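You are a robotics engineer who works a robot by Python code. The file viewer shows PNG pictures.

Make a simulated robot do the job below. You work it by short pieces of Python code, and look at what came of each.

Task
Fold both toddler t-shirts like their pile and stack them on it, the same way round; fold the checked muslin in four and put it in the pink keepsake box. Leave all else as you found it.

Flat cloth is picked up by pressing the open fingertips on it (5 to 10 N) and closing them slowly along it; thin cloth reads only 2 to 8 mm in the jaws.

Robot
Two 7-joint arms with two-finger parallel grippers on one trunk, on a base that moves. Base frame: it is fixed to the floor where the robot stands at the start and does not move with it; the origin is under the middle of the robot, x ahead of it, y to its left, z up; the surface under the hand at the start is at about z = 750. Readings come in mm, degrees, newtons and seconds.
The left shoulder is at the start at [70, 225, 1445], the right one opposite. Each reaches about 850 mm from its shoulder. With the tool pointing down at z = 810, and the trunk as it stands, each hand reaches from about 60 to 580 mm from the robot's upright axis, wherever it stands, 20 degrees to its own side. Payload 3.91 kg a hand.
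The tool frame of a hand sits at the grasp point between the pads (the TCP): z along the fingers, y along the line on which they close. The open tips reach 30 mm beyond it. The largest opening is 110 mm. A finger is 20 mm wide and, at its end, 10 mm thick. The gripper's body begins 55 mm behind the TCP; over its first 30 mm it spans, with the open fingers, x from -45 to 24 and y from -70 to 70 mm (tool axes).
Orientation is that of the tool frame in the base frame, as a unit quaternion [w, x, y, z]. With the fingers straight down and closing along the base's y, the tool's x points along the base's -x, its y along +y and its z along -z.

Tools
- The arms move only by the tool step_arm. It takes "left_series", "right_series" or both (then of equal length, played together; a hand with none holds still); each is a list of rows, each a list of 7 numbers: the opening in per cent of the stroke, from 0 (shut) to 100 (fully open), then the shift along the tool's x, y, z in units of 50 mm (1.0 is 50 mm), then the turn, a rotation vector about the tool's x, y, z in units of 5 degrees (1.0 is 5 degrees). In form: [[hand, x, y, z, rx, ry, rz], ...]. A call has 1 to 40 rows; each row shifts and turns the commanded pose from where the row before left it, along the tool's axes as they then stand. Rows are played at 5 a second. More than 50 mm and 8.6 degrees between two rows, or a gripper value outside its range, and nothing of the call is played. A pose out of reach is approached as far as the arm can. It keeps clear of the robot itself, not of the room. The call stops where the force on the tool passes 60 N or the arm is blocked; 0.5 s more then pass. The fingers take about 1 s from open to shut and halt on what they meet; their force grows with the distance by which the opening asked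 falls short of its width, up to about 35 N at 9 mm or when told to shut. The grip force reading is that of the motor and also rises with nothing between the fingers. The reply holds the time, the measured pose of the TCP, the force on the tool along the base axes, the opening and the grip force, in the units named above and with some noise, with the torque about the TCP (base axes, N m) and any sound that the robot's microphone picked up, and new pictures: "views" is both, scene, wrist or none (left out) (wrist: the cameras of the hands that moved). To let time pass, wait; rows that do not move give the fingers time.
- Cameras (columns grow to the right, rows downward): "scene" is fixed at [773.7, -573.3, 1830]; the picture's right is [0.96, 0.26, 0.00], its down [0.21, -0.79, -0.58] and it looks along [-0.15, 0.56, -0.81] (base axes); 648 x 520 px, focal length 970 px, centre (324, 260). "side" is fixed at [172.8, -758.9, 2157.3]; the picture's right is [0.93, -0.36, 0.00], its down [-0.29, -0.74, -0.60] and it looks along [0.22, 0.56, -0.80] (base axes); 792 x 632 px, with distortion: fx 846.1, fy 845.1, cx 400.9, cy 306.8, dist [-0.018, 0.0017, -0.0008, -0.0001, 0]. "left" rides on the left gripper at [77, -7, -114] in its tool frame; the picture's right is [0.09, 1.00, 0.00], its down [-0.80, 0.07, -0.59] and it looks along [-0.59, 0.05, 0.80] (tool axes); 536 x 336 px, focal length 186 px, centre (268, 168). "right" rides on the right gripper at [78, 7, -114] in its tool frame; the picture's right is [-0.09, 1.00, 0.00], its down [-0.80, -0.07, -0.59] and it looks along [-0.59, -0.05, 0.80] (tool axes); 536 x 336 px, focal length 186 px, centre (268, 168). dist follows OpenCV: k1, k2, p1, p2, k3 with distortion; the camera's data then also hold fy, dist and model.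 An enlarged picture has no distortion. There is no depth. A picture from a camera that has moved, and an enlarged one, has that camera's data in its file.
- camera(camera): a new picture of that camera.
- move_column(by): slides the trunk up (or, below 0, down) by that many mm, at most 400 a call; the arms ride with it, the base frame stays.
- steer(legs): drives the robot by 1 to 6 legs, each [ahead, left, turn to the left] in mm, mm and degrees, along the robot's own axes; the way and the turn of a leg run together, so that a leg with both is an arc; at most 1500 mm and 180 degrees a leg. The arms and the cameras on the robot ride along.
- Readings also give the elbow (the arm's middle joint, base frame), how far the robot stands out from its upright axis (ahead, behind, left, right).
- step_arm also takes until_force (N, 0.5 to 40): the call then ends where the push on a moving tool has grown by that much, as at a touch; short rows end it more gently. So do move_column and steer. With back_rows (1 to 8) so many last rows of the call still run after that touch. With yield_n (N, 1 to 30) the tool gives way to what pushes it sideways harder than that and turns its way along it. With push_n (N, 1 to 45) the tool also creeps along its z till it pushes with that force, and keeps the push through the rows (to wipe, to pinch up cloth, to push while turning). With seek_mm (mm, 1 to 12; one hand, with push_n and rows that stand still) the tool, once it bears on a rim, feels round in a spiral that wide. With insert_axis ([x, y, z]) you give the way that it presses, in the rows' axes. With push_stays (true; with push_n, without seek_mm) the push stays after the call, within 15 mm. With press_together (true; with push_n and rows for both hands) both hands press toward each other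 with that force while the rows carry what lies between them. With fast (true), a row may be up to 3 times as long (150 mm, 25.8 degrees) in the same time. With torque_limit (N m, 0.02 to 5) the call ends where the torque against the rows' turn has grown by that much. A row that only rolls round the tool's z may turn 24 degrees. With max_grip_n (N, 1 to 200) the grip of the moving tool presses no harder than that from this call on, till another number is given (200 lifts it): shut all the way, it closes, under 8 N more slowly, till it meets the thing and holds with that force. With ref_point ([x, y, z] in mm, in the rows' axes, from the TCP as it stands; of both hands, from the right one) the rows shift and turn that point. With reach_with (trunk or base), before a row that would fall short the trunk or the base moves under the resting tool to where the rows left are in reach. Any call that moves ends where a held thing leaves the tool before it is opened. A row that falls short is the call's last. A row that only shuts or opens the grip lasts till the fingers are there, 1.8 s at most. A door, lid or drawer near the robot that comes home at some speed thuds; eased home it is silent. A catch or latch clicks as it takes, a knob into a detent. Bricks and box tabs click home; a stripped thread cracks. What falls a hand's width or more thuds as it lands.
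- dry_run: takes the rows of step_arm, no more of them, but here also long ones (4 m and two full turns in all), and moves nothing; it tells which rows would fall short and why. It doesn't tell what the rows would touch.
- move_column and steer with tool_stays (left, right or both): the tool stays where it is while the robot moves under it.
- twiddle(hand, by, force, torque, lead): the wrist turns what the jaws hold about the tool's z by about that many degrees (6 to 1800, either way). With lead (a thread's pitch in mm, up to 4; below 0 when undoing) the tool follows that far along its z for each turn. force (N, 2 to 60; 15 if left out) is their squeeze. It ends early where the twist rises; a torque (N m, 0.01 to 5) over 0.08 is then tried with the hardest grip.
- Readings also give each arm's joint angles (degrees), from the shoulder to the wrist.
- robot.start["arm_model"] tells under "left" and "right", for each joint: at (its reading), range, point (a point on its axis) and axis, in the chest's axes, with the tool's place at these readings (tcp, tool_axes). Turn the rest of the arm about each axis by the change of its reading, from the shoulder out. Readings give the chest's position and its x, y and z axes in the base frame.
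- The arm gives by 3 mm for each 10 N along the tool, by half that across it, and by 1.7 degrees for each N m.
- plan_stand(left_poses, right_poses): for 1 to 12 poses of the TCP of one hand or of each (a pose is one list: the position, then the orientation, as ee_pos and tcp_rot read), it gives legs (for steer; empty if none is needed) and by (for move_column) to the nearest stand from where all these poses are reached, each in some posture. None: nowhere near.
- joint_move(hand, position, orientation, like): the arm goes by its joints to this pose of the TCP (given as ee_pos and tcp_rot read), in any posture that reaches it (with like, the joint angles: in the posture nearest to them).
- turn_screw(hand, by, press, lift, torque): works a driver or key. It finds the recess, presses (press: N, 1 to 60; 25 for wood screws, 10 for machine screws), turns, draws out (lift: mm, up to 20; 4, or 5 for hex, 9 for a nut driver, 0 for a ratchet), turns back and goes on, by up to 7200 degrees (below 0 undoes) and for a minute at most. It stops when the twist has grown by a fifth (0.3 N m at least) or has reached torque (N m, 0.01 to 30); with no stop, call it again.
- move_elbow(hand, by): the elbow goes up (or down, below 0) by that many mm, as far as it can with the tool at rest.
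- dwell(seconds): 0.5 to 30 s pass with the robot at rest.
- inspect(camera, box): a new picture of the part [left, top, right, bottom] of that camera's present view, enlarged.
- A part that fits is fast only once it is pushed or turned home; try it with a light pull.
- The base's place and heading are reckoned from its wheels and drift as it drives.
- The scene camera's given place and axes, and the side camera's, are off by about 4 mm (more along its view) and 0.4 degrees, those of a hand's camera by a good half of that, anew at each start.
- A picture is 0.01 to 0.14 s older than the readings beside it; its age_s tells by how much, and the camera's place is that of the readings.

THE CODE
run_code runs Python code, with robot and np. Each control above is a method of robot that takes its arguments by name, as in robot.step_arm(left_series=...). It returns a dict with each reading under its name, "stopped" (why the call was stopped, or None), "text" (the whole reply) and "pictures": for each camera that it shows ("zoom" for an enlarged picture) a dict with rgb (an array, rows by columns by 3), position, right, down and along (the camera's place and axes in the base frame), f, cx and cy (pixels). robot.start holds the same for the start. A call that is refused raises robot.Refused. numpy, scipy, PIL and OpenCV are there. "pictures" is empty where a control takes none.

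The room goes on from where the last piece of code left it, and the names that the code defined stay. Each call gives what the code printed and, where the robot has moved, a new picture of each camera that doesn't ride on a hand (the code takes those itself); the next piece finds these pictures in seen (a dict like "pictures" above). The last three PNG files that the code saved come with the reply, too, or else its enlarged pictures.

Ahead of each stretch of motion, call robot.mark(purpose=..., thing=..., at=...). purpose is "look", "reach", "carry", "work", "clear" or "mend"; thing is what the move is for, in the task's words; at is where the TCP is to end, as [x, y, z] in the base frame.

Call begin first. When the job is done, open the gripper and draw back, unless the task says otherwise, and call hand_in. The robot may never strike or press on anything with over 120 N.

Request:
begin()

```text
The code runs in /workdir/runs/start0.
clock: 0.0
left_ee_pos: [322.2, 193.8, 989.0]
left_tcp_rot: [0.001, 0.002, 1.0, 0.0]
left_ft_force: [0.0, 0.0, 0.0]
left_wrist_torque: [0.0, 0.0, 0.0]
left_gripper_width: 109.9
left_grip_force: 0.1
left_joint angles: [-24.6, 4.5, -8.4, 120.6, 5.5, -95.4, 3.8]
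left_elbow: [-37.0, 246.0, 1165.0]
right_ee_pos: [429.0, -110.5, 965.1]
right_tcp_rot: [-0.001, -0.001, 1.0, 0.0]
right_ft_force: [0.0, 0.0, 0.0]
right_wrist_torque: [0.0, 0.0, 0.0]
right_gripper_width: 109.9
right_grip_force: 0.1
right_joint angles: [-1.0, 0.4, -17.9, 96.1, 0.7, -95.0, 17.2]
right_elbow: [84.0, -221.0, 1145.0]
trunk travel left (down, up): [-940.0, 0.0]
robot x, y, heading: [-0.5, 3.5, -0.0]
stands out: [480.0, 260.0, 300.0, 280.0]
chest position: [3.1, 0.4, 1444.8]
chest axes: [[1.0, 0.0, -0.0021], [0.0, 1.0, -0.0003], [0.0021, 0.0003, 1.0]]
at 0 s; pictures: scene, side
```

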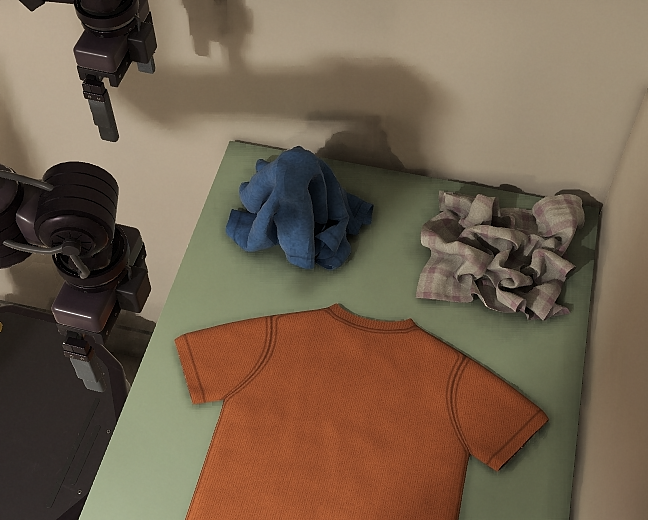

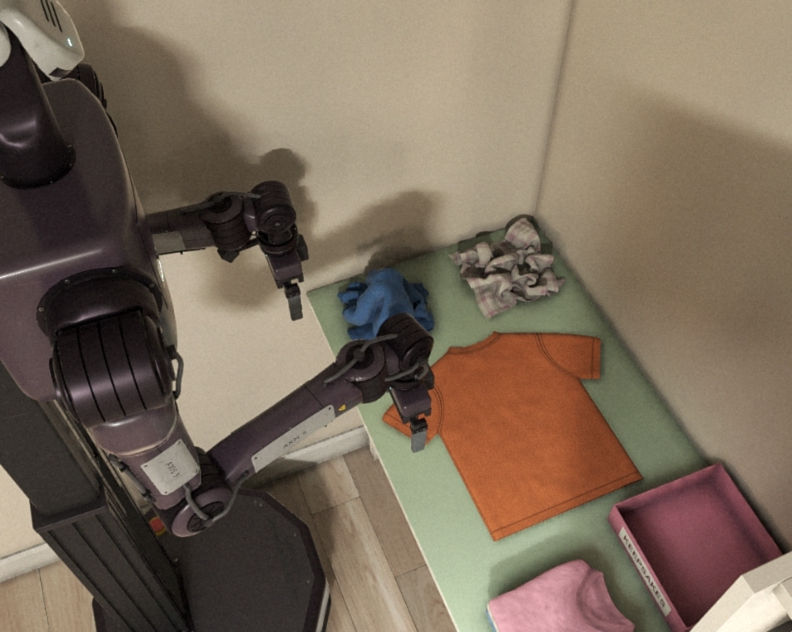

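```python
import numpy as np, cv2
from PIL import Image
print(robot.start.keys())
for k,v in robot.start['pictures'].items():
    print(k,{a:(b if a!='rgb' else b.shape) for a,b in v.items()})
print(robot.start['arm_model'])
r=robot.inspect(camera='side',box=[450,420,792,632]); Image.fromarray(r['pictures']['zoom']['rgb']).save('z1.png')
r=robot.camera(camera='left'); Image.fromarray(r['pictures']['left']['rgb']).resize((1072,672)).save('l.png')
r=robot.camera(camera='right'); Image.fromarray(r['pictures']['right']['rgb']).resize((1072,672)).save('r.png')
print(r['text'])
```

```text
dict_keys(['stopped', 'text', 'clock', 'left_ee_pos', 'left_tcp_rot', 'left_ft_force', 'left_wrist_torque', 'left_gripper_width', 'left_grip_force', 'left_joint angles', 'left_elbow', 'right_ee_pos', 'right_tcp_rot', 'right_ft_force', 'right_wrist_torque', 'right_gripper_width', 'right_grip_force', 'right_joint angles', 'right_elbow', 'trunk travel left (down, up)', 'robot x, y, heading', 'stands out', 'chest position', 'chest axes', 'pictures', 'arm_model'])
scene {'position': array([ 773.7, -573.3, 1830. ]), 'right': array([0.9646, 0.2639, 0.    ]), 'down': array([ 0.2149, -0.7855, -0.5803]), 'along': array([-0.1531,  0.5598, -0.8144]), 'f': 970.3, 'cx': 324.0, 'cy': 260.0, 'age_s': 0.106, 'rgb': (520, 648, 3)}
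right {'position': array([ 351. , -104.3, 1079.6]), 'right': array([0.0861, 0.9963, 0.0011]), 'down': array([ 0.8028, -0.07  ,  0.5922]), 'along': array([ 0.59  , -0.0501, -0.8059]), 'f': 185.7, 'cx': 268.0, 'cy': 168.0, 'age_s': 0.125, 'rgb': (336, 536, 3)}
left {'position': array([ 243.7,  187.2, 1102.8]), 'right': array([-0.085 ,  0.9963,  0.0015]), 'down': array([0.8014, 0.0676, 0.5944]), 'along': array([ 0.5921,  0.0517, -0.8042]), 'f': 185.7, 'cx': 268.0, 'cy': 168.0, 'age_s': 0.101, 'rgb': (336, 536, 3)}
side {'position': array([ 172.8, -758.9, 2157.3]), 'right': array([ 0.933 , -0.3598,  0.    ]), 'down': array([-0.2868, -0.7436, -0.6041]), 'along': array([ 0.2173,  0.5636, -0.7969]), 'f': 846.1, 'cx': 400.9, 'cy': 306.8, 'fy': 845.1, 'dist': array([-0.018 ,  0.0017, -0.0008, -0.0001,  0.    ]), 'model': 'radial', 'age_s': 0.123, 'rgb': (632, 792, 3)}
{'left': {'at': [-24.61, 4.52, -8.35, 120.59, 5.45, -95.45, 3.83], 'range': [[-66.0, 170.0], [-23.0, 147.0], [-147.0, 147.0], [2.0, 144.0], [-84.0, 84.0], [-115.0, 115.0], [-172.0, 172.0]], 'point': [[66.9, 154.6, 0.4], [66.9, 224.6, 0.4], [29.7, 231.7, -81.2], [-39.1, 245.4, -280.2], [242.5, 198.3, -271.7], [317.0, 193.1, -264.2], [317.3, 193.1, -319.2]], 'axis': [[0.0, -1.0, -0.0003], [0.9101, 0.0001, -0.4145], [0.4132, -0.0791, 0.9072], [-0.1645, -0.9863, -0.011], [-0.1, 0.0056, 0.995], [-0.0705, -0.9975, -0.0015], [-0.0054, -0.0011, 1.0]], 'slides': [False, False, False, False, False, False, False], 'tcp': [318.0, 193.3, -454.2], 'tool_axes': [[-1.0, 0.0037, -0.0054], [0.0037, 1.0, 0.0012], [0.0054, 0.0011, -1.0]]}, 'right': {'at': [-1.04, 0.37, -17.88, 96.11, 0.67, -94.97, 17.15], 'range': [[-66.0, 170.0], [-23.0, 147.0], [-147.0, 147.0], [2.0, 144.0], [-84.0, 84.0], [-115.0, 115.0], [-172.0, 172.0]], 'point':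 [[66.9, -155.4, 0.3], [66.9, -225.4, 0.3], [65.5, -226.0, -89.7], [81.1, -221.1, -300.0], [353.0, -133.4, -294.5], [424.3, -111.3, -287.7], [424.5, -111.2, -342.7]], 'axis': [[0.0, -1.0, -0.0003], [-0.9999, 0.0, 0.016], [-0.016, -0.0061, -0.9999], [0.3071, -0.9517, 0.0009], [0.0854, 0.0266, -0.996], [0.296, -0.9552, -0.0001], [0.0027, 0.0009, -1.0]], 'slides': [False, False, False, False, False, False, False], 'tcp': [424.8, -111.1, -477.7], 'tool_axes': [[-1.0, -0.0012, -0.0027], [-0.0012, 1.0, 0.0009], [0.0027, 0.0009, -1.0]]}}
taken
at 0 s; pictures: z1.png, l.png, r.png
```

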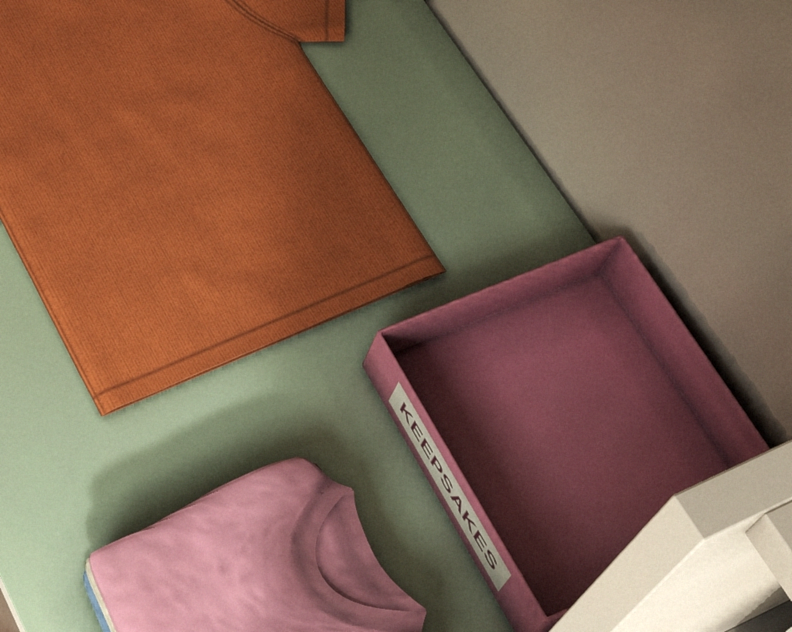

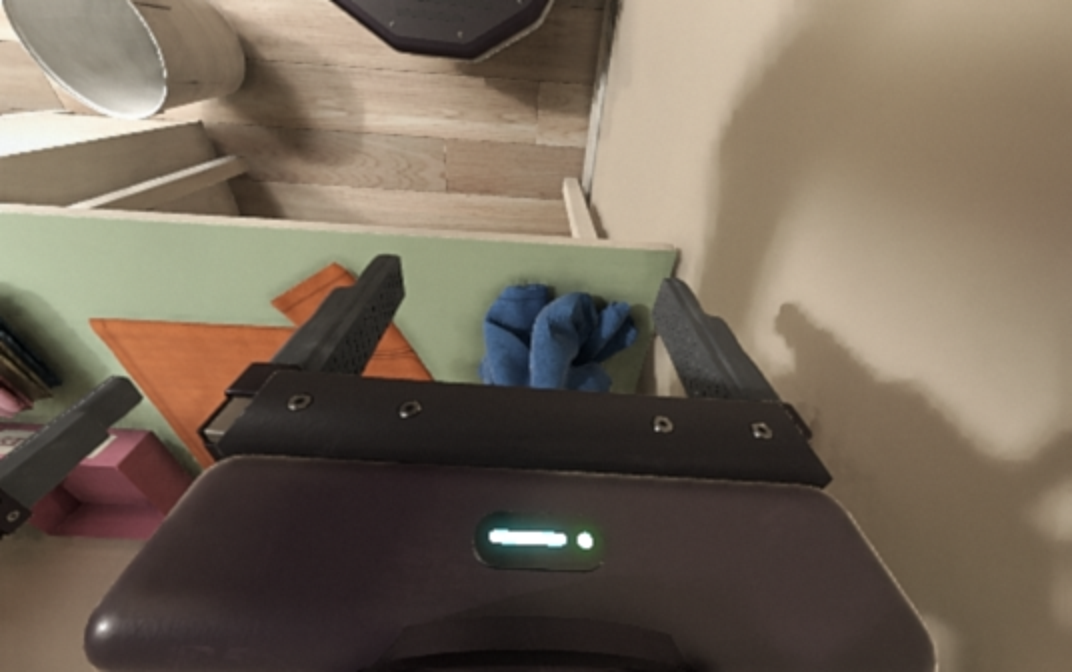

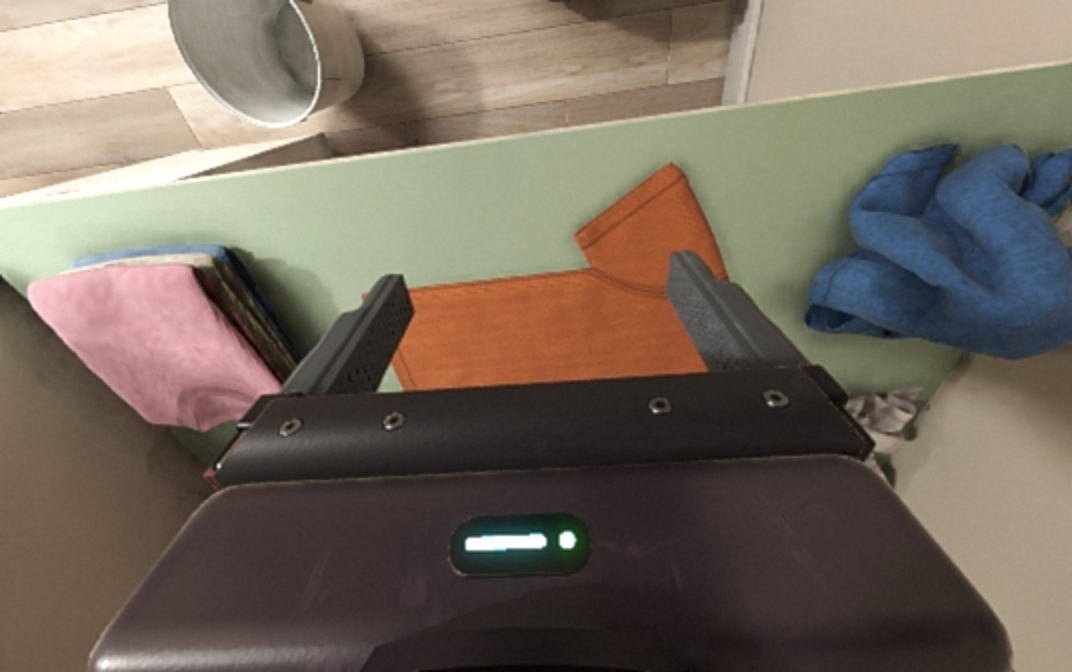

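```python
from scipy.spatial.transform import Rotation as Rot
def proj(c,P):
    P=np.asarray(P,float); d=P-c['position']
    x=d@c['right']; y=d@c['down']; z=d@c['along']
    z=np.where(z<1e-3,1e-3,z)
    x=x/z;y=y/z
    if 'dist' in c and c['dist'] is not None:
        k1,k2,p1,p2,k3=c['dist']; r2=x*x+y*y
        s=1+k1*r2+k2*r2**2+k3*r2**3
        x,y=x*s+2*p1*x*y+p2*(r2+2*x*x), y*s+p1*(r2+2*y*y)+2*p2*x*y
    return np.stack([c['cx']+c['f']*x,c['cy']+c.get('fy',c['f'])*y],-1)
def ray(c,u,v):
    x=(u-c['cx'])/c['f']; y=(v-c['cy'])/c.get('fy',c['f'])
    if 'dist' in c and c['dist'] is not None:
        p=cv2.undistortPoints(np.array([[[x,y]]],float),np.eye(3),np.array(c['dist'],float))[0,0]; x,y=p
    d=c['right']*x+c['down']*y+c['along']; return d/np.linalg.norm(d)
def bp(c,u,v,z=750):
    d=ray(c,u,v); t=(z-c['position'][2])/d[2]; return c['position']+t*d
def tri(*obs):
    A=np.zeros((3,3));b=np.zeros(3)
    for c,u,v in obs:
        d=ray(c,u,v);M=np.eye(3)-np.outer(d,d);A+=M;b+=M@c['position']
    P=np.linalg.solve(A,b)
    return P,[np.round(proj(c,P)-[u,v],1) for c,u,v in obs]
def ortho(c,z=750,xr=(300,1000),yr=(-850,350),s=1.0,grid=50,name=None):
    # picture: right = -y, up = +x (as seen from robot)
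    W=int((yr[1]-yr[0])*s);H=int((xr[1]-xr[0])*s)
    ys=yr[1]-np.arange(W)/s; xs=xr[1]-np.arange(H)/s
    X,Y=np.meshgrid(xs,ys,indexing='ij')
    uv=proj(c,np.stack([X,Y,np.full_like(X,z)],-1)).astype(np.float32)
    im=cv2.remap(c['rgb'],uv[...,0]-0.5*0,uv[...,1],cv2.INTER_CUBIC)
    im=np.ascontiguousarray(im)
    if grid:
        ov=im.copy()
        for x in range(int(np.ceil(xr[0]/grid))*grid,xr[1]+1,grid):
            r=int((xr[1]-x)*s); cv2.line(ov,(0,r),(W,r),(255,255,255),1)
        for y in range(int(np.ceil(yr[0]/grid))*grid,yr[1]+1,grid):
            q=int((yr[1]-y)*s); cv2.line(ov,(q,0),(q,H),(255,255,255),1)
        im=cv2.addWeighted(im,0.75,ov,0.25,0)
        for x in range(int(np.ceil(xr[0]/grid))*grid,xr[1]+1,grid):
            r=int((xr[1]-x)*s); cv2.putText(im,str(x),(2,r-2),0,0.4,(255,255,0),1)
        for y in range(int(np.ceil(yr[0]/grid))*grid,yr[1]+1,grid):
            q=int((yr[1]-y)*s); cv2.putText(im,str(y),(q+1,H-4),0,0.35,(255,255,0),1)
    if name: Image.fromarray(im).save(name)
    return im
P0=robot.start['pictures']
ortho(P0['side'],name='o1.png');ortho(P0['scene'],name='o2.png');ortho(P0['right'],name='o3.png')
print(tri((P0['side'],307,291),(P0['scene'],230,141)))
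print(tri((P0['side'],600,338),(P0['scene'],549,419)))
print(tri((P0['side'],599,378),(P0['scene'],497,471)))
```

```text
(array([383.1644287 , 331.08296581, 767.15870504]), [array([0.2, 0.9]), array([ 0.4, -1.3])])
(array([897.81350013,   6.357276  , 763.65159559]), [array([0.4, 1. ]), array([ 0.4, -1.8])])
(array([847.7916621 , -78.25981724, 766.99009395]), [array([0.4, 1. ]), array([ 0.3, -1.8])])
at 0 s; pictures: o1.png, o2.png, o3.png
```

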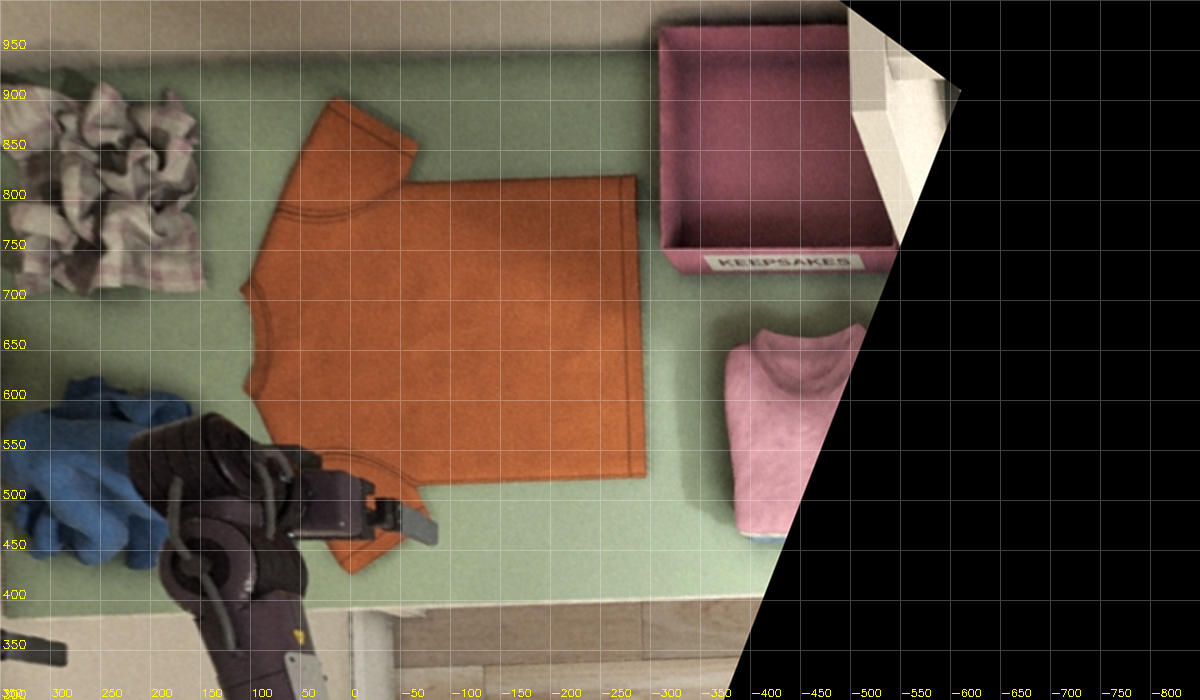

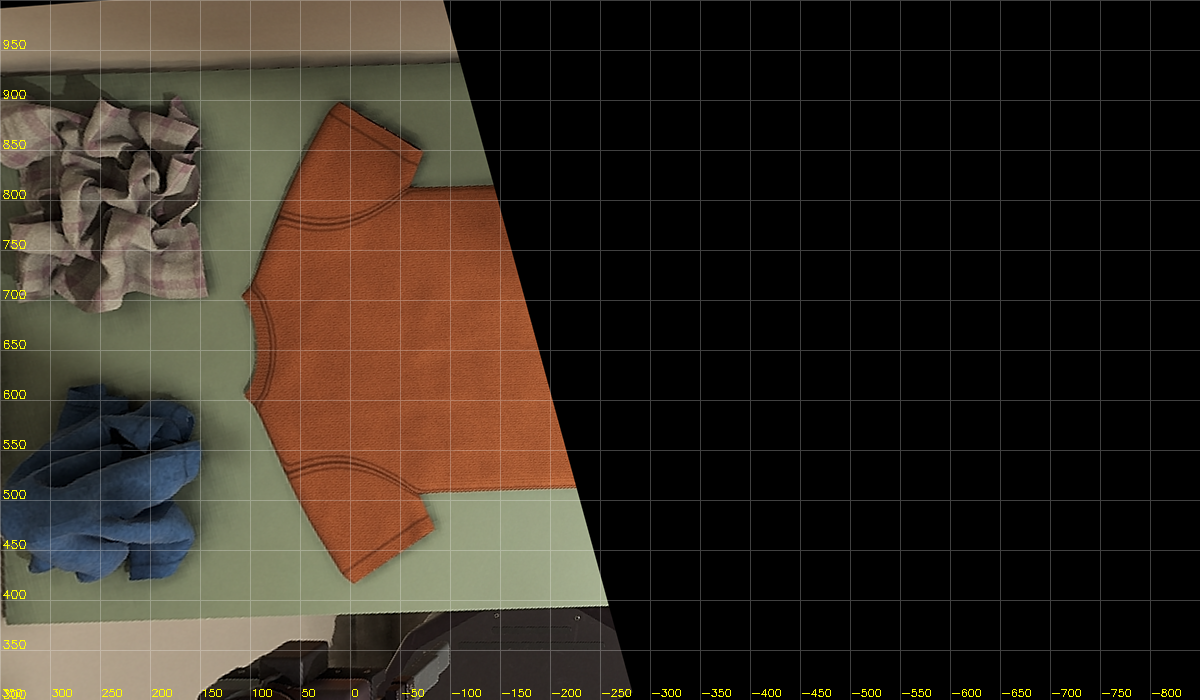

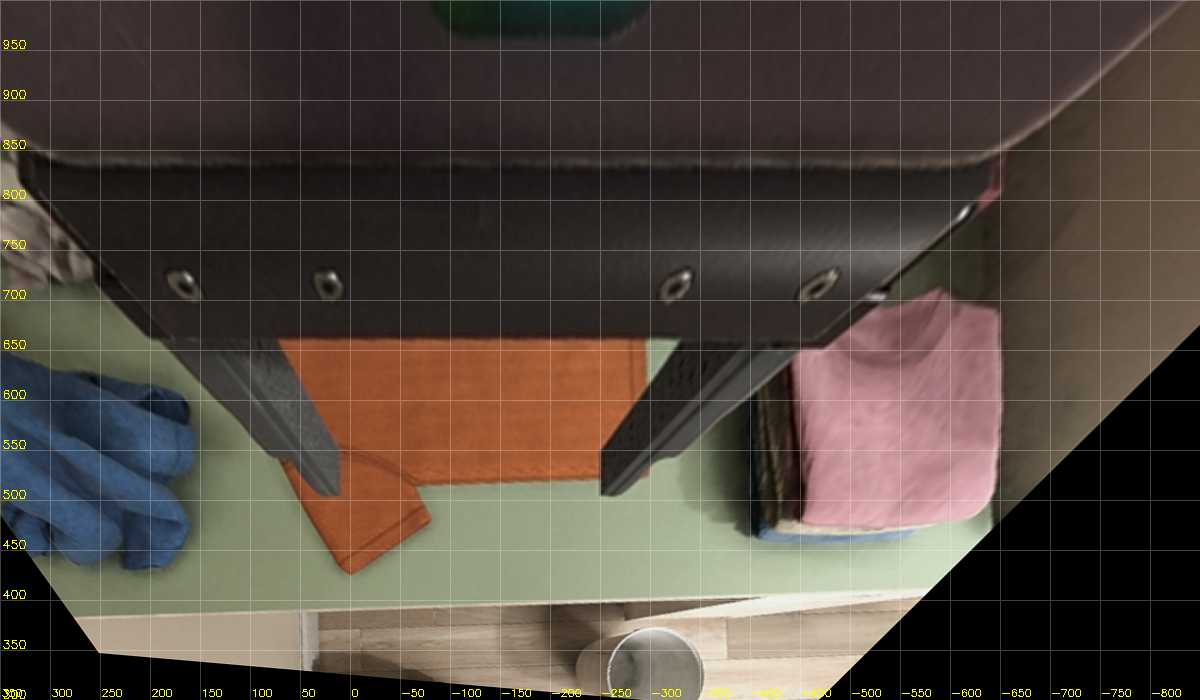

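```python
def zoom(cam,box,name=None,scale=1):
    r=robot.inspect(camera=cam,box=[int(b) for b in box]); c=r['pictures']['zoom']
    if name:
        im=Image.fromarray(c['rgb'])
        if scale!=1: im=im.resize((int(im.width*scale),int(im.height*scale)),Image.BICUBIC)
        im.save(name)
    return c
zp=zoom('right',[0,100,170,230],'z1.png',2)
zb=zoom('scene',[210,130,390,285],'z2.png',1.6)
zm=zoom('scene',[405,170,605,335],'z3.png',1.6)
print({a:(b if a!='rgb' else b.shape) for a,b in zp.items()})
c=P0['side']
for uv in [(742,575),(690,632),(792,554)]:
    for z in (1200,1400,1600,1700,1800,1900): print(uv,z,bp(c,*uv,z).round())
```

```text
{'position': array([ 351. , -104.3, 1079.6]), 'right': array([0.0861, 0.9963, 0.0011]), 'down': array([ 0.8028, -0.07  ,  0.5922]), 'along': array([ 0.59  , -0.0501, -0.8059]), 'f': 480.0, 'cx': 692.7, 'cy': 175.8, 'age_s': 0.125, 'rgb': (336, 536, 3)}
(742, 575) 1200 [ 660. -584. 1200.]
(742, 575) 1400 [ 558. -621. 1400.]
(742, 575) 1600 [ 457. -657. 1600.]
(742, 575) 1700 [ 406. -676. 1700.]
(742, 575) 1800 [ 355. -694. 1800.]
(742, 575) 1900 [ 304. -712. 1900.]
(690, 632) 1200 [ 569. -618. 1200.]
(690, 632) 1400 [ 486. -647. 1400.]
(690, 632) 1600 [ 404. -677. 1600.]
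(690, 632) 1700 [ 362. -691. 1700.]
(690, 632) 1800 [ 321. -706. 1800.]
(690, 632) 1900 [ 279. -721. 1900.]
(792, 554) 1200 [ 729. -585. 1200.]
(792, 554) 1400 [ 613. -621. 1400.]
(792, 554) 1600 [ 497. -658. 1600.]
(792, 554) 1700 [ 439. -676. 1700.]
(792, 554) 1800 [ 381. -694. 1800.]
(792, 554) 1900 [ 322. -712. 1900.]
at 0 s; pictures: z1.png, z2.png, z3.png
```

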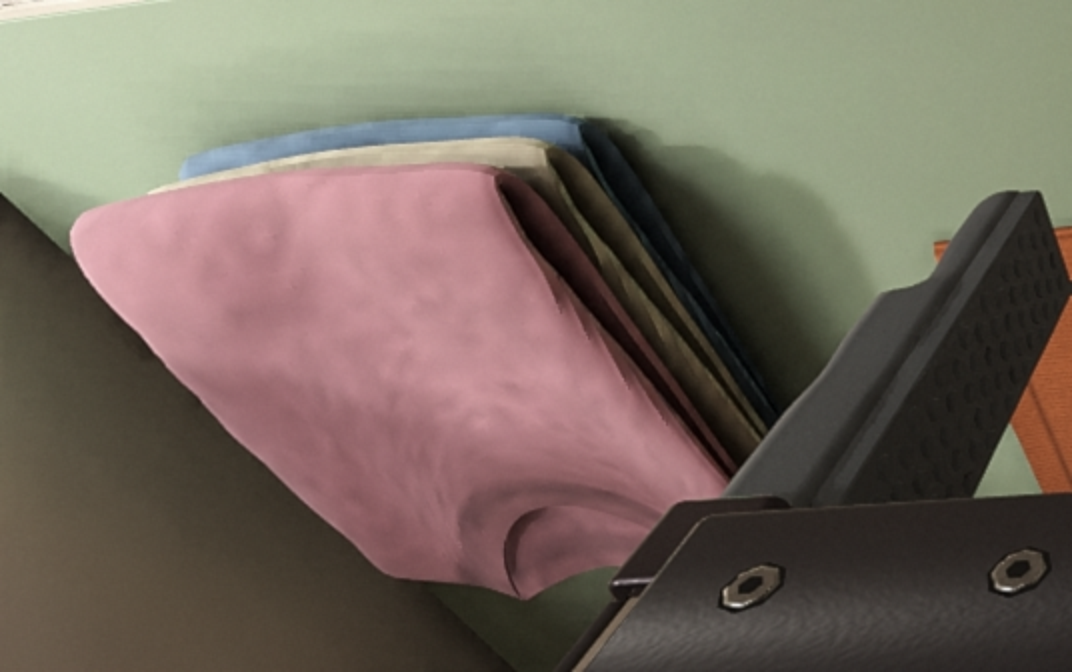

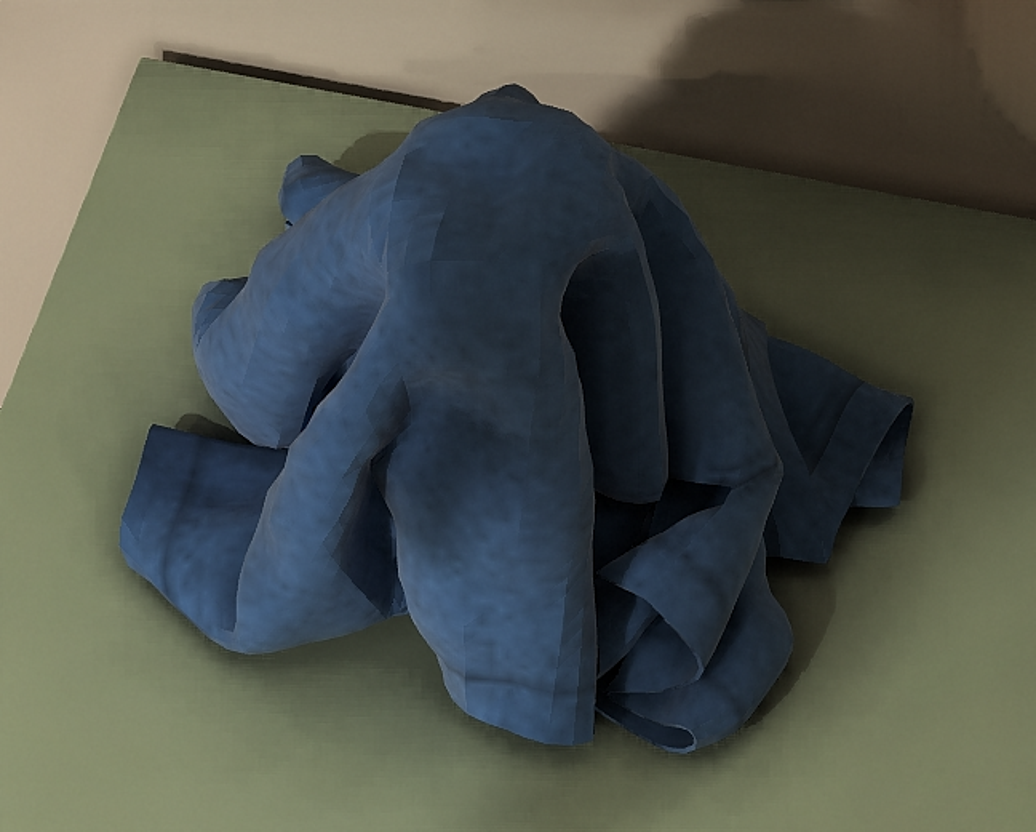

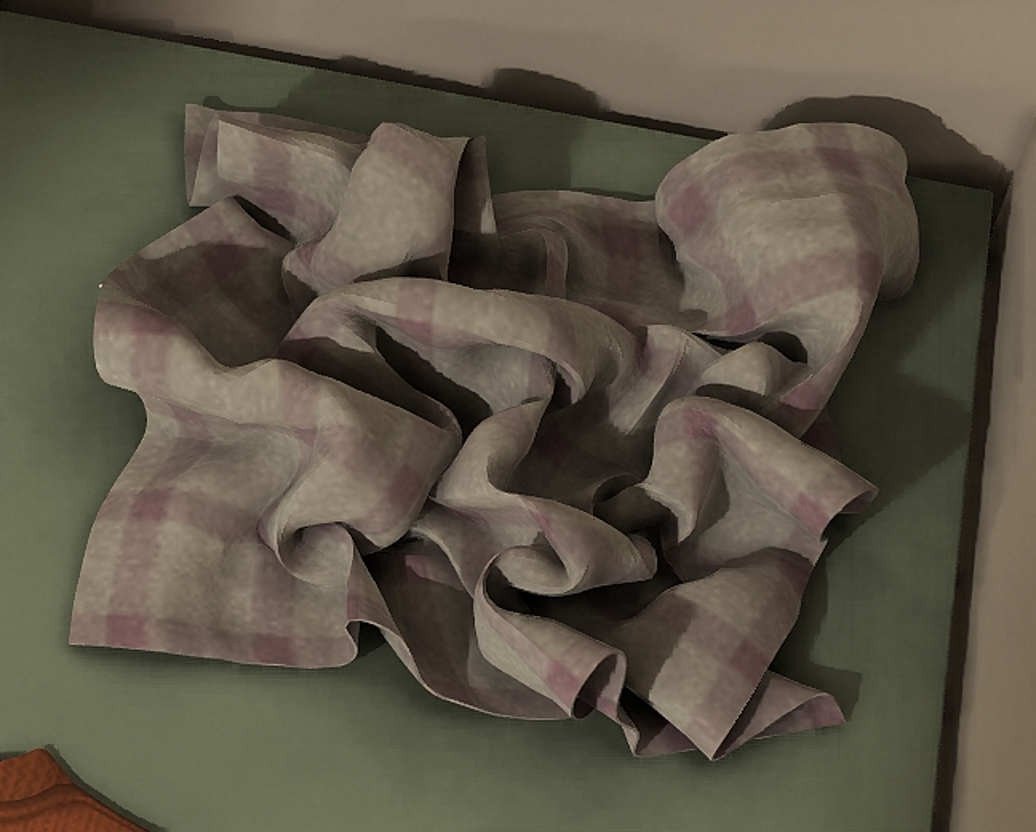

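```python
zs=zoom('side',[470,535,650,632],'z1.png',1.4)
zl=zoom('left',[0,120,110,280],'z2.png',2)
zr=zoom('right',[60,0,400,110],'z3.png',2)
for c in (zs,zl,zr): print({a:(b if a!='rgb' else b.shape) for a,b in c.items()})
```

```text
{'position': array([ 172.8, -758.9, 2157.3]), 'right': array([ 0.933 , -0.3598,  0.    ]), 'down': array([-0.2868, -0.7436, -0.6041]), 'along': array([ 0.2173,  0.5636, -0.7969]), 'f': 3700.9, 'cx': -302.9, 'cy': -809.1, 'age_s': 0.123, 'rgb': (632, 792, 3)}
{'position': array([ 243.7,  187.2, 1102.8]), 'right': array([-0.085 ,  0.9963,  0.0015]), 'down': array([0.8014, 0.0676, 0.5944]), 'along': array([ 0.5921,  0.0517, -0.8042]), 'f': 390.0, 'cx': 562.8, 'cy': 100.8, 'age_s': 0.101, 'rgb': (336, 536, 3)}
{'position': array([ 351. , -104.3, 1079.6]), 'right': array([0.0861, 0.9963, 0.0011]), 'down': array([ 0.8028, -0.07  ,  0.5922]), 'along': array([ 0.59  , -0.0501, -0.8059]), 'f': 292.8, 'cx': 327.9, 'cy': 264.8, 'age_s': 0.125, 'rgb': (336, 536, 3)}
at 0 s; pictures: z1.png, z2.png, z3.png
```

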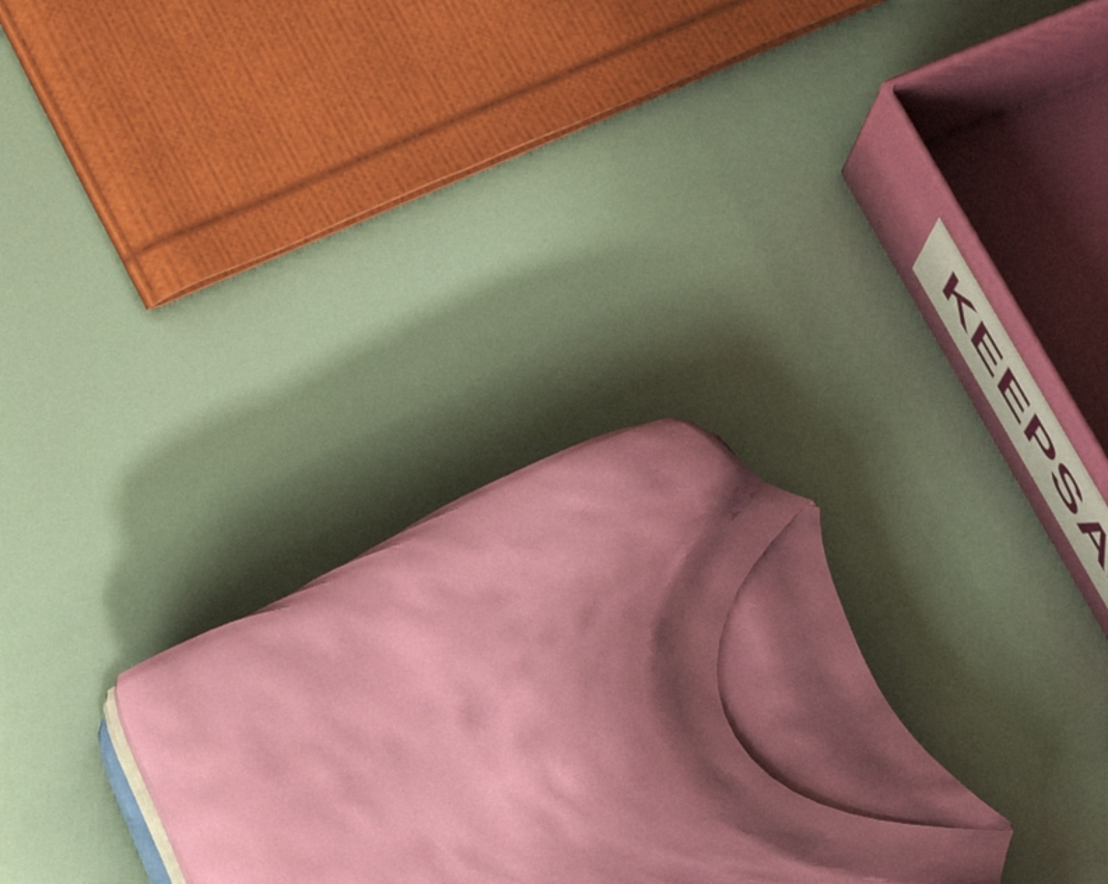

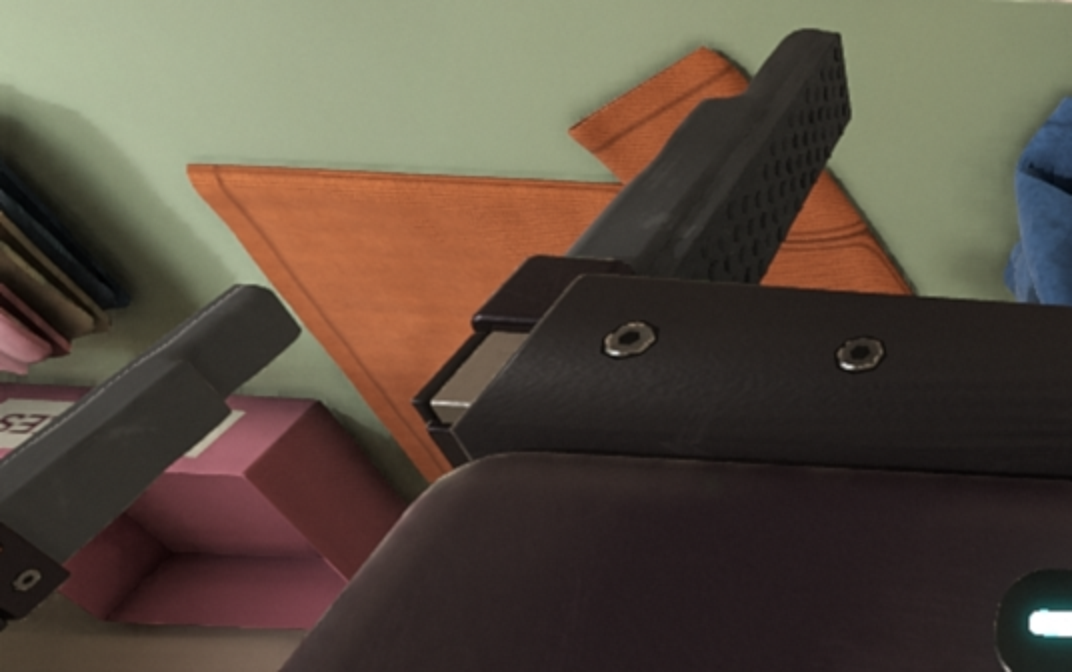

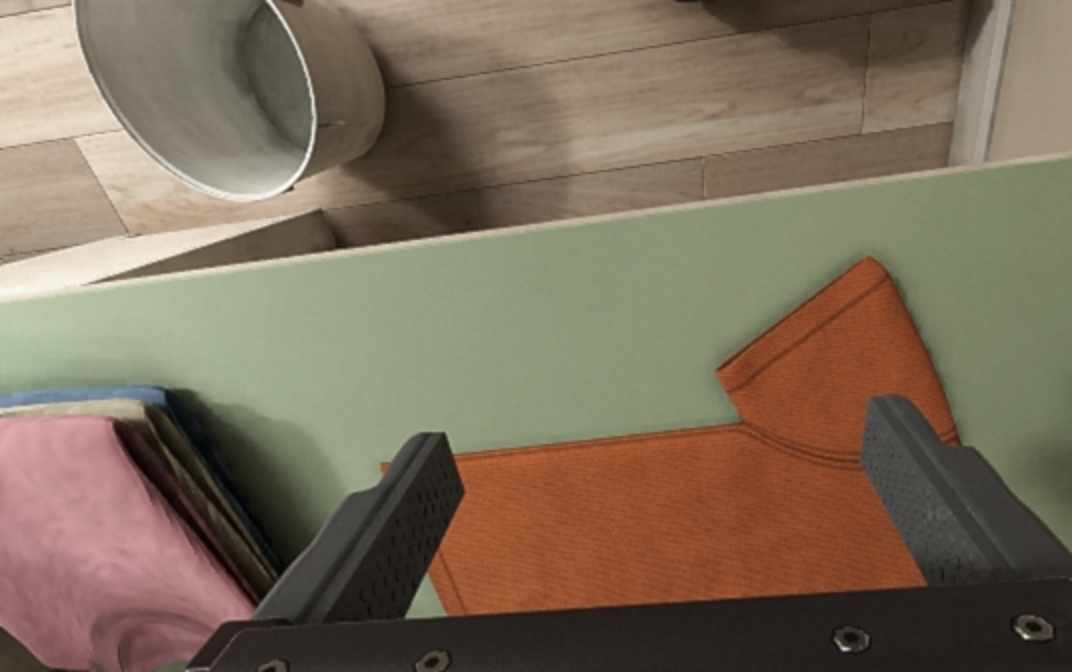

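```python
print('hem corner',tri((zs,149/1.4,309/1.4),(zl,188/2,165/2),(zr,381/2,464/2)))
print('sleeve',tri((zl,705/2,46/2),(zr,869/2,256/2),(P0['scene'],175,341)))
print('sleeve2',tri((zl,569/2,131/2),(zr,717/2,371/2),(P0['scene'],192,405)))
A=tri((zs,118/1.4,683/1.4),(zp,496/2,171/2));print('pile near-left top',A)
B=tri((zs,1012/1.4,830/1.4),(zp,524/2,599/2));print('pile collar right tip',B)
print('box near-left top',tri((zs,886/1.4,82/1.4),(zl,244/2,475/2)))
print('box near-left bottom',tri((zs,842/1.4,175/1.4),(zl,318/2,400/2)))
zt=A[0][2]
for uv in [(72,235),(496,171),(385,575),(524,599),(200,400),(290,168)]:
    print(uv,bp(zp,uv[0]/2,uv[1]/2,zt).round())
for uv in [(118,683),(670,420),(812,500),(1012,830),(400,530)]:
    print(uv,bp(zs,uv[0]/1.4,uv[1]/1.4,zt).round())
print('bottom',[bp(zp,u/2,v/2,755).round() for u,v in [(583,118),(185,165),(775,415)]])
ortho(zp,z=zt,xr=(400,720),yr=(-680,-320),s=2.5,name='o1.png')
ortho(zs,z=zt,xr=(400,720),yr=(-680,-320),s=2.5,name='o2.png')
ortho(P0['left'],z=0,xr=(-100,900),yr=(-1000,500),s=0.7,grid=100,name='o3.png')
```

```text
hem corner (array([ 522.84553331, -297.10767743,  750.9575485 ]), [array([-1.8,  0.9]), array([1.8, 1.6]), array([-1. , -0.8])])
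sleeve (array([423.12050062,  -3.00252299, 753.74387133]), [array([-2. , -1.4]), array([-2.4, -1.9]), array([ 3.3, -2.4])])
sleeve2 (array([476.48815262, -83.24467163, 755.50986506]), [array([-2. , -1.6]), array([-3.1, -1.9]), array([ 4.2, -3.1])])
pile near-left top (array([ 462.05326441, -400.76169159,  796.0098827 ]), [array([-0.5,  0.4]), array([0.1, 0.1])])
pile collar right tip (array([ 659.59857834, -517.41755702,  798.62479118]), [array([ 0.5, -0.5]), array([-0.2, -0.4])])
box near-left top (array([ 725.19110287, -331.62327035,  808.24180369]), [array([-3.7,  5.6]), array([1.1, 1.7])])
box near-left bottom (array([ 723.79078606, -332.97111763,  749.41882738]), [array([-3.1,  4.4]), array([0.8, 1.3])])
(72, 235) [ 472. -557.  796.]
(496, 171) [ 462. -401.  796.]
(385, 575) [ 642. -572.  796.]
(524, 599) [ 663. -521.  796.]
(200, 400) [ 542. -573.  796.]
(290, 168) [ 455. -466.  796.]
(118, 683) [ 462. -401.  796.]
(670, 420) [ 630. -390.  796.]
(812, 500) [ 655. -423.  796.]
(1012, 830) [ 660. -517.  796.]
(400, 530) [ 549. -391.  796.]
bottom [array([ 461., -400.,  755.]), array([ 466., -556.,  755.]), array([ 600., -395.,  755.])]
at 0 s; pictures: o1.png, o2.png, o3.png
```

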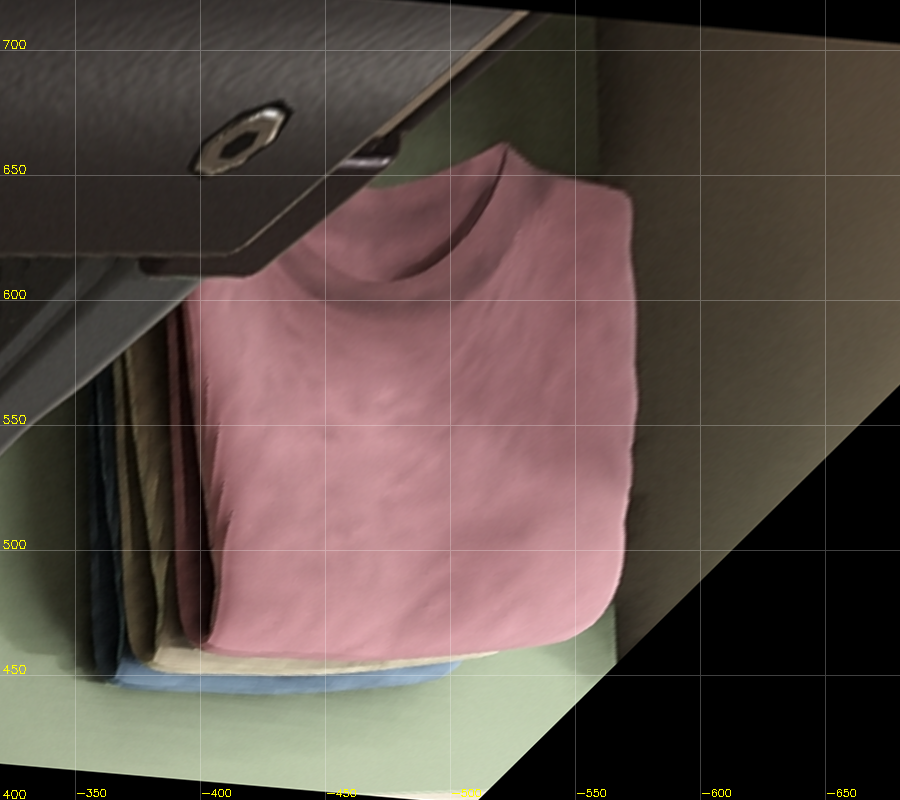

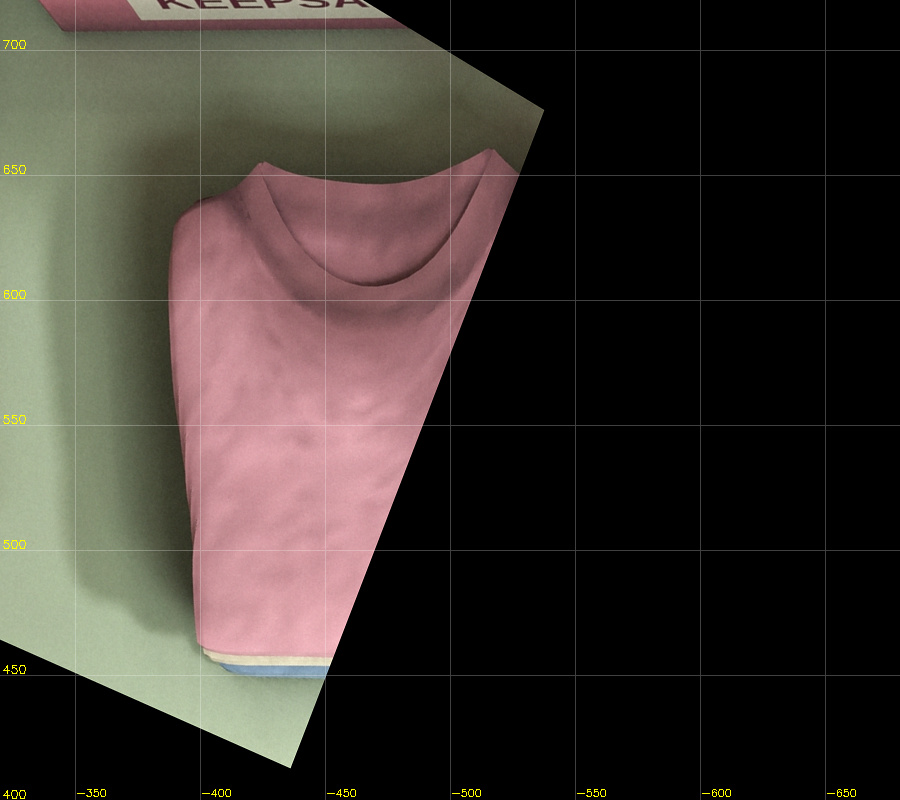

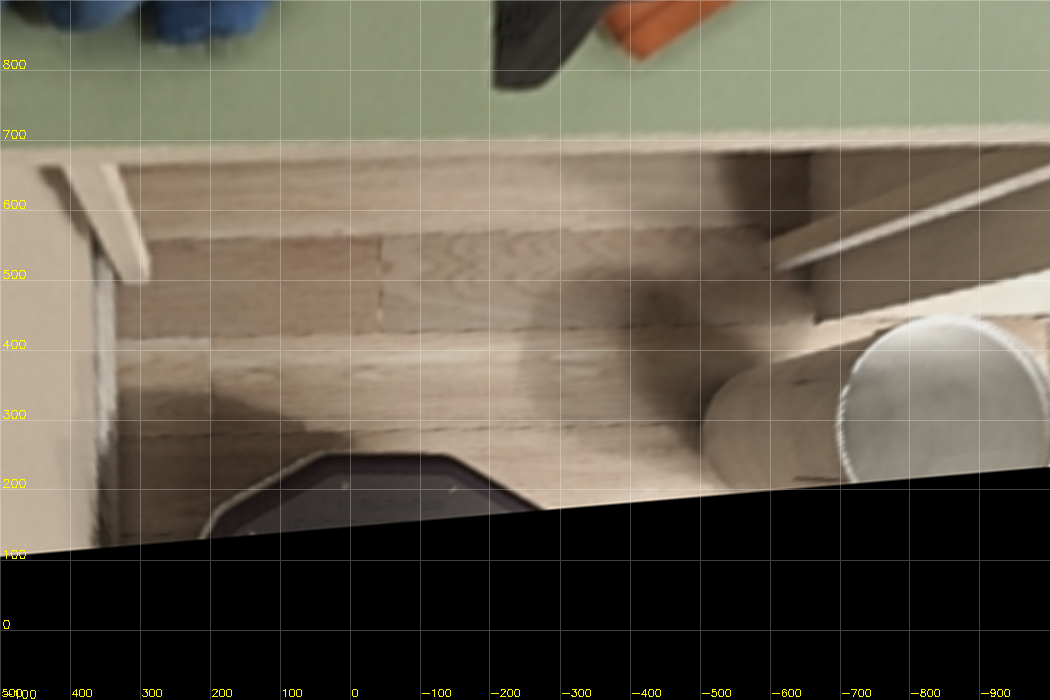

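```python
from scipy.optimize import least_squares
from scipy.spatial.transform import Slerp
R0=np.diag([-1.,1,-1])
def Rz(a): return Rot.from_euler('z',a,degrees=True).as_matrix()
def ori(yaw=0,tilt=0,toward=0):
    """fingers down, turned by yaw about z; then fingers tilted by tilt so that they point toward azimuth 'toward'"""
    a=np.radians(toward); ax=np.array([np.sin(a),-np.cos(a),0])
    return Rot.from_rotvec(ax*np.radians(tilt)).as_matrix()@Rz(yaw)@R0
def q2R(q): return Rot.from_quat([q[1],q[2],q[3],q[0]]).as_matrix()
def R2q(R):
    q=Rot.from_matrix(R).as_quat(); return [q[3],q[0],q[1],q[2]]
AM=robot.start['arm_model']
def fk(h,q):
    m=AM[h]; T=np.eye(4); pts=[]
    for i in range(7):
        p=np.array(m['point'][i]);a=np.array(m['axis'][i]);a=a/np.linalg.norm(a)
        pts.append(T[:3,:3]@p+T[:3,3])
        Ri=Rot.from_rotvec(a*np.radians(q[i]-m['at'][i])).as_matrix()
        Ti=np.eye(4);Ti[:3,:3]=Ri;Ti[:3,3]=p-Ri@p;T=T@Ti
    return T[:3,:3]@np.array(m['tcp'])+T[:3,3],T[:3,:3]@np.array(m['tool_axes']).T,np.array(pts)
def ik(h,p,R,chest,q0=None,hd=0):
    m=AM[h];rg=np.array(m['range']);q0=np.array(m['at'] if q0 is None else q0,float)
    C=Rz(hd)
    p=C.T@(np.array(p)-chest);R=C.T@R
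    q0=np.clip(q0,rg[:,0]+2.1,rg[:,1]-2.1)
    def f(q):
        pp,RR,_=fk(h,q); return np.r_[pp-p,300*Rot.from_matrix(R.T@RR).as_rotvec(),0.02*(q-q0)]
    s=least_squares(f,q0,bounds=(rg[:,0]+2,rg[:,1]-2)); pp,RR,pts=fk(h,s.x)
    return s.x.round(),round(float(np.linalg.norm(s.fun[:6])),1),(C@pts[3]+chest).round()
print(ori(0,30,0)[:,2])
c=P0['side']
for uv in [(128,160),(150,220),(163,280),(172,340),(110,470),(185,600)]:
    d=ray(c,*uv)
    print(uv,[(c['position']+d*(y-c['position'][1])/d[1]).round() for y in (-100,0,100)])
for chest in ([180,-130,1225],[200,-130,1200],[200,-150,1170]):
    chest=np.array(chest,float);print(chest)
    for h,p,R in [('left',(435,-15,780),ori(-90)),('right',(535,-280,780),ori(90)),('left',(880,-5,780),ori(-90)),('right',(812,-275,780),ori(90)),('left',(740,-15,790),ori(-90,35,180)),('left',(580,-15,920),ori(-90)),('right',(640,-280,790),ori(90,35,180)),('right',(640,-480,1030),ori(0,30,0))]:
        print(h,p,*ik(h,p,R,chest))
```

```text
[ 0.5        0.        -0.8660254]
(128, 160) [array([ 145., -100., 1594.]), array([ 141.,    0., 1509.]), array([ 136.,  100., 1423.])]
(150, 220) [array([ 146., -100., 1509.]), array([ 142.,    0., 1411.]), array([ 138.,  100., 1312.])]
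(163, 280) [array([ 138., -100., 1413.]), array([ 133.,    0., 1300.]), array([ 128.,  100., 1187.])]
(172, 340) [array([ 124., -100., 1301.]), array([ 117.,    0., 1171.]), array([ 109.,  100., 1042.])]
(110, 470) [array([ -21., -100., 1049.]), array([-51.,   0., 881.]), array([-80., 100., 713.])]
(185, 600) [array([ -29., -100.,  484.]), array([-60.,   0., 230.]), array([-90., 100., -24.])]
[ 180. -130. 1225.]
left (435, -15, 780) [-31.   8. -17. 126. -26. -95. -45.] 0.0 [111. 130. 959.]
right (535, -280, 780) [ -15.   -6.   -2.  113.  -36. -101.  -54.] 0.0 [ 191. -323.  932.]
left (880, -5, 780) [ 64.  -8.  -4.   7.  -0. -69. -81.] 24.7 [ 522.   51. 1113.]
right (812, -275, 780) [ 45.  -1.  -7.  39. -32. -83. -52.] 0.0 [ 473. -346. 1027.]
left (740, -15, 790) [  61.   -9.    1.    7.   -0. -102.  -80.] 9.8 [ 516.   46. 1100.]
left (580, -15, 920) [  -3.    1.  -18.  121.   -0. -113.  -72.] 41.5 [253.  92. 925.]
right (640, -280, 790) [  34.   -7.   -3.   45.   -0. -113.  -82.] 54.7 [ 430. -318.  990.]
right (640, -480, 1030) [  14.   -5.   24.  129.    5. -112.  -29.] 0.0 [ 336. -335.  939.]
[ 200. -130. 1200.]
left (435, -15, 780) [-34.  10. -19. 132. -23. -98. -46.] 0.0 [115. 139. 945.]
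right (535, -280, 780) [ -19.   -6.   -4.  121.  -31. -104.  -58.] 0.0 [ 190. -320.  912.]
left (880, -5, 780) [ 65.  -8.  -4.   8.  -2. -73. -79.] 1.1 [ 544.   51. 1092.]
right (812, -275, 780) [ 39.  -3.  -2.  53. -38. -92. -49.] 0.0 [ 470. -340.  979.]
left (740, -15, 790) [  56.   -8.   14.   17.  -38. -113.  -46.] 0.1 [ 525.   57. 1051.]
left (580, -15, 920) [  -7.    2.  -19.  128.   -0. -113.  -71.] 57.7 [252. 100. 900.]
right (640, -280, 790) [  28.   -7.   -4.   55.   -0. -113.  -82.] 85.6 [ 425. -317.  947.]
right (640, -480, 1030) [  13.   -8.   26.  134.    0. -113.  -28.] 16.5 [ 354. -320.  915.]
[ 200. -150. 1170.]
left (435, -15, 780) [ -37.    7.  -15.  138.  -19. -102.  -55.] 0.0 [102. 106. 921.]
right (535, -280, 780) [ -17.   -6.   -9.  124.  -27. -109.  -58.] 0.0 [ 198. -339.  880.]
left (880, -5, 780) [ 58.  -4.  -5.  26. -15. -84. -69.] 0.1 [ 530.   51. 1028.]
right (812, -275, 780) [ 39.  -6.  -1.  57. -37. -97. -49.] 0.0 [ 471. -344.  951.]
left (740, -15, 790) [  65.  -13.  -16.    4.   52. -113. -130.] 4.4 [ 540.    3. 1066.]
left (580, -15, 920) [  -8.    2.  -16.  133.   -0. -113.  -74.] 77.1 [243.  81. 871.]
right (640, -280, 790) [  58.   -5.   22.    4.  -73. -113.  -13.] 76.6 [ 531. -358. 1027.]
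right (640, -480, 1030) [  13.   -7.   21.  136.    0. -113.  -22.] 33.9 [ 352. -347.  883.]
at 0 s; pictures: none, as the robot has not moved
```

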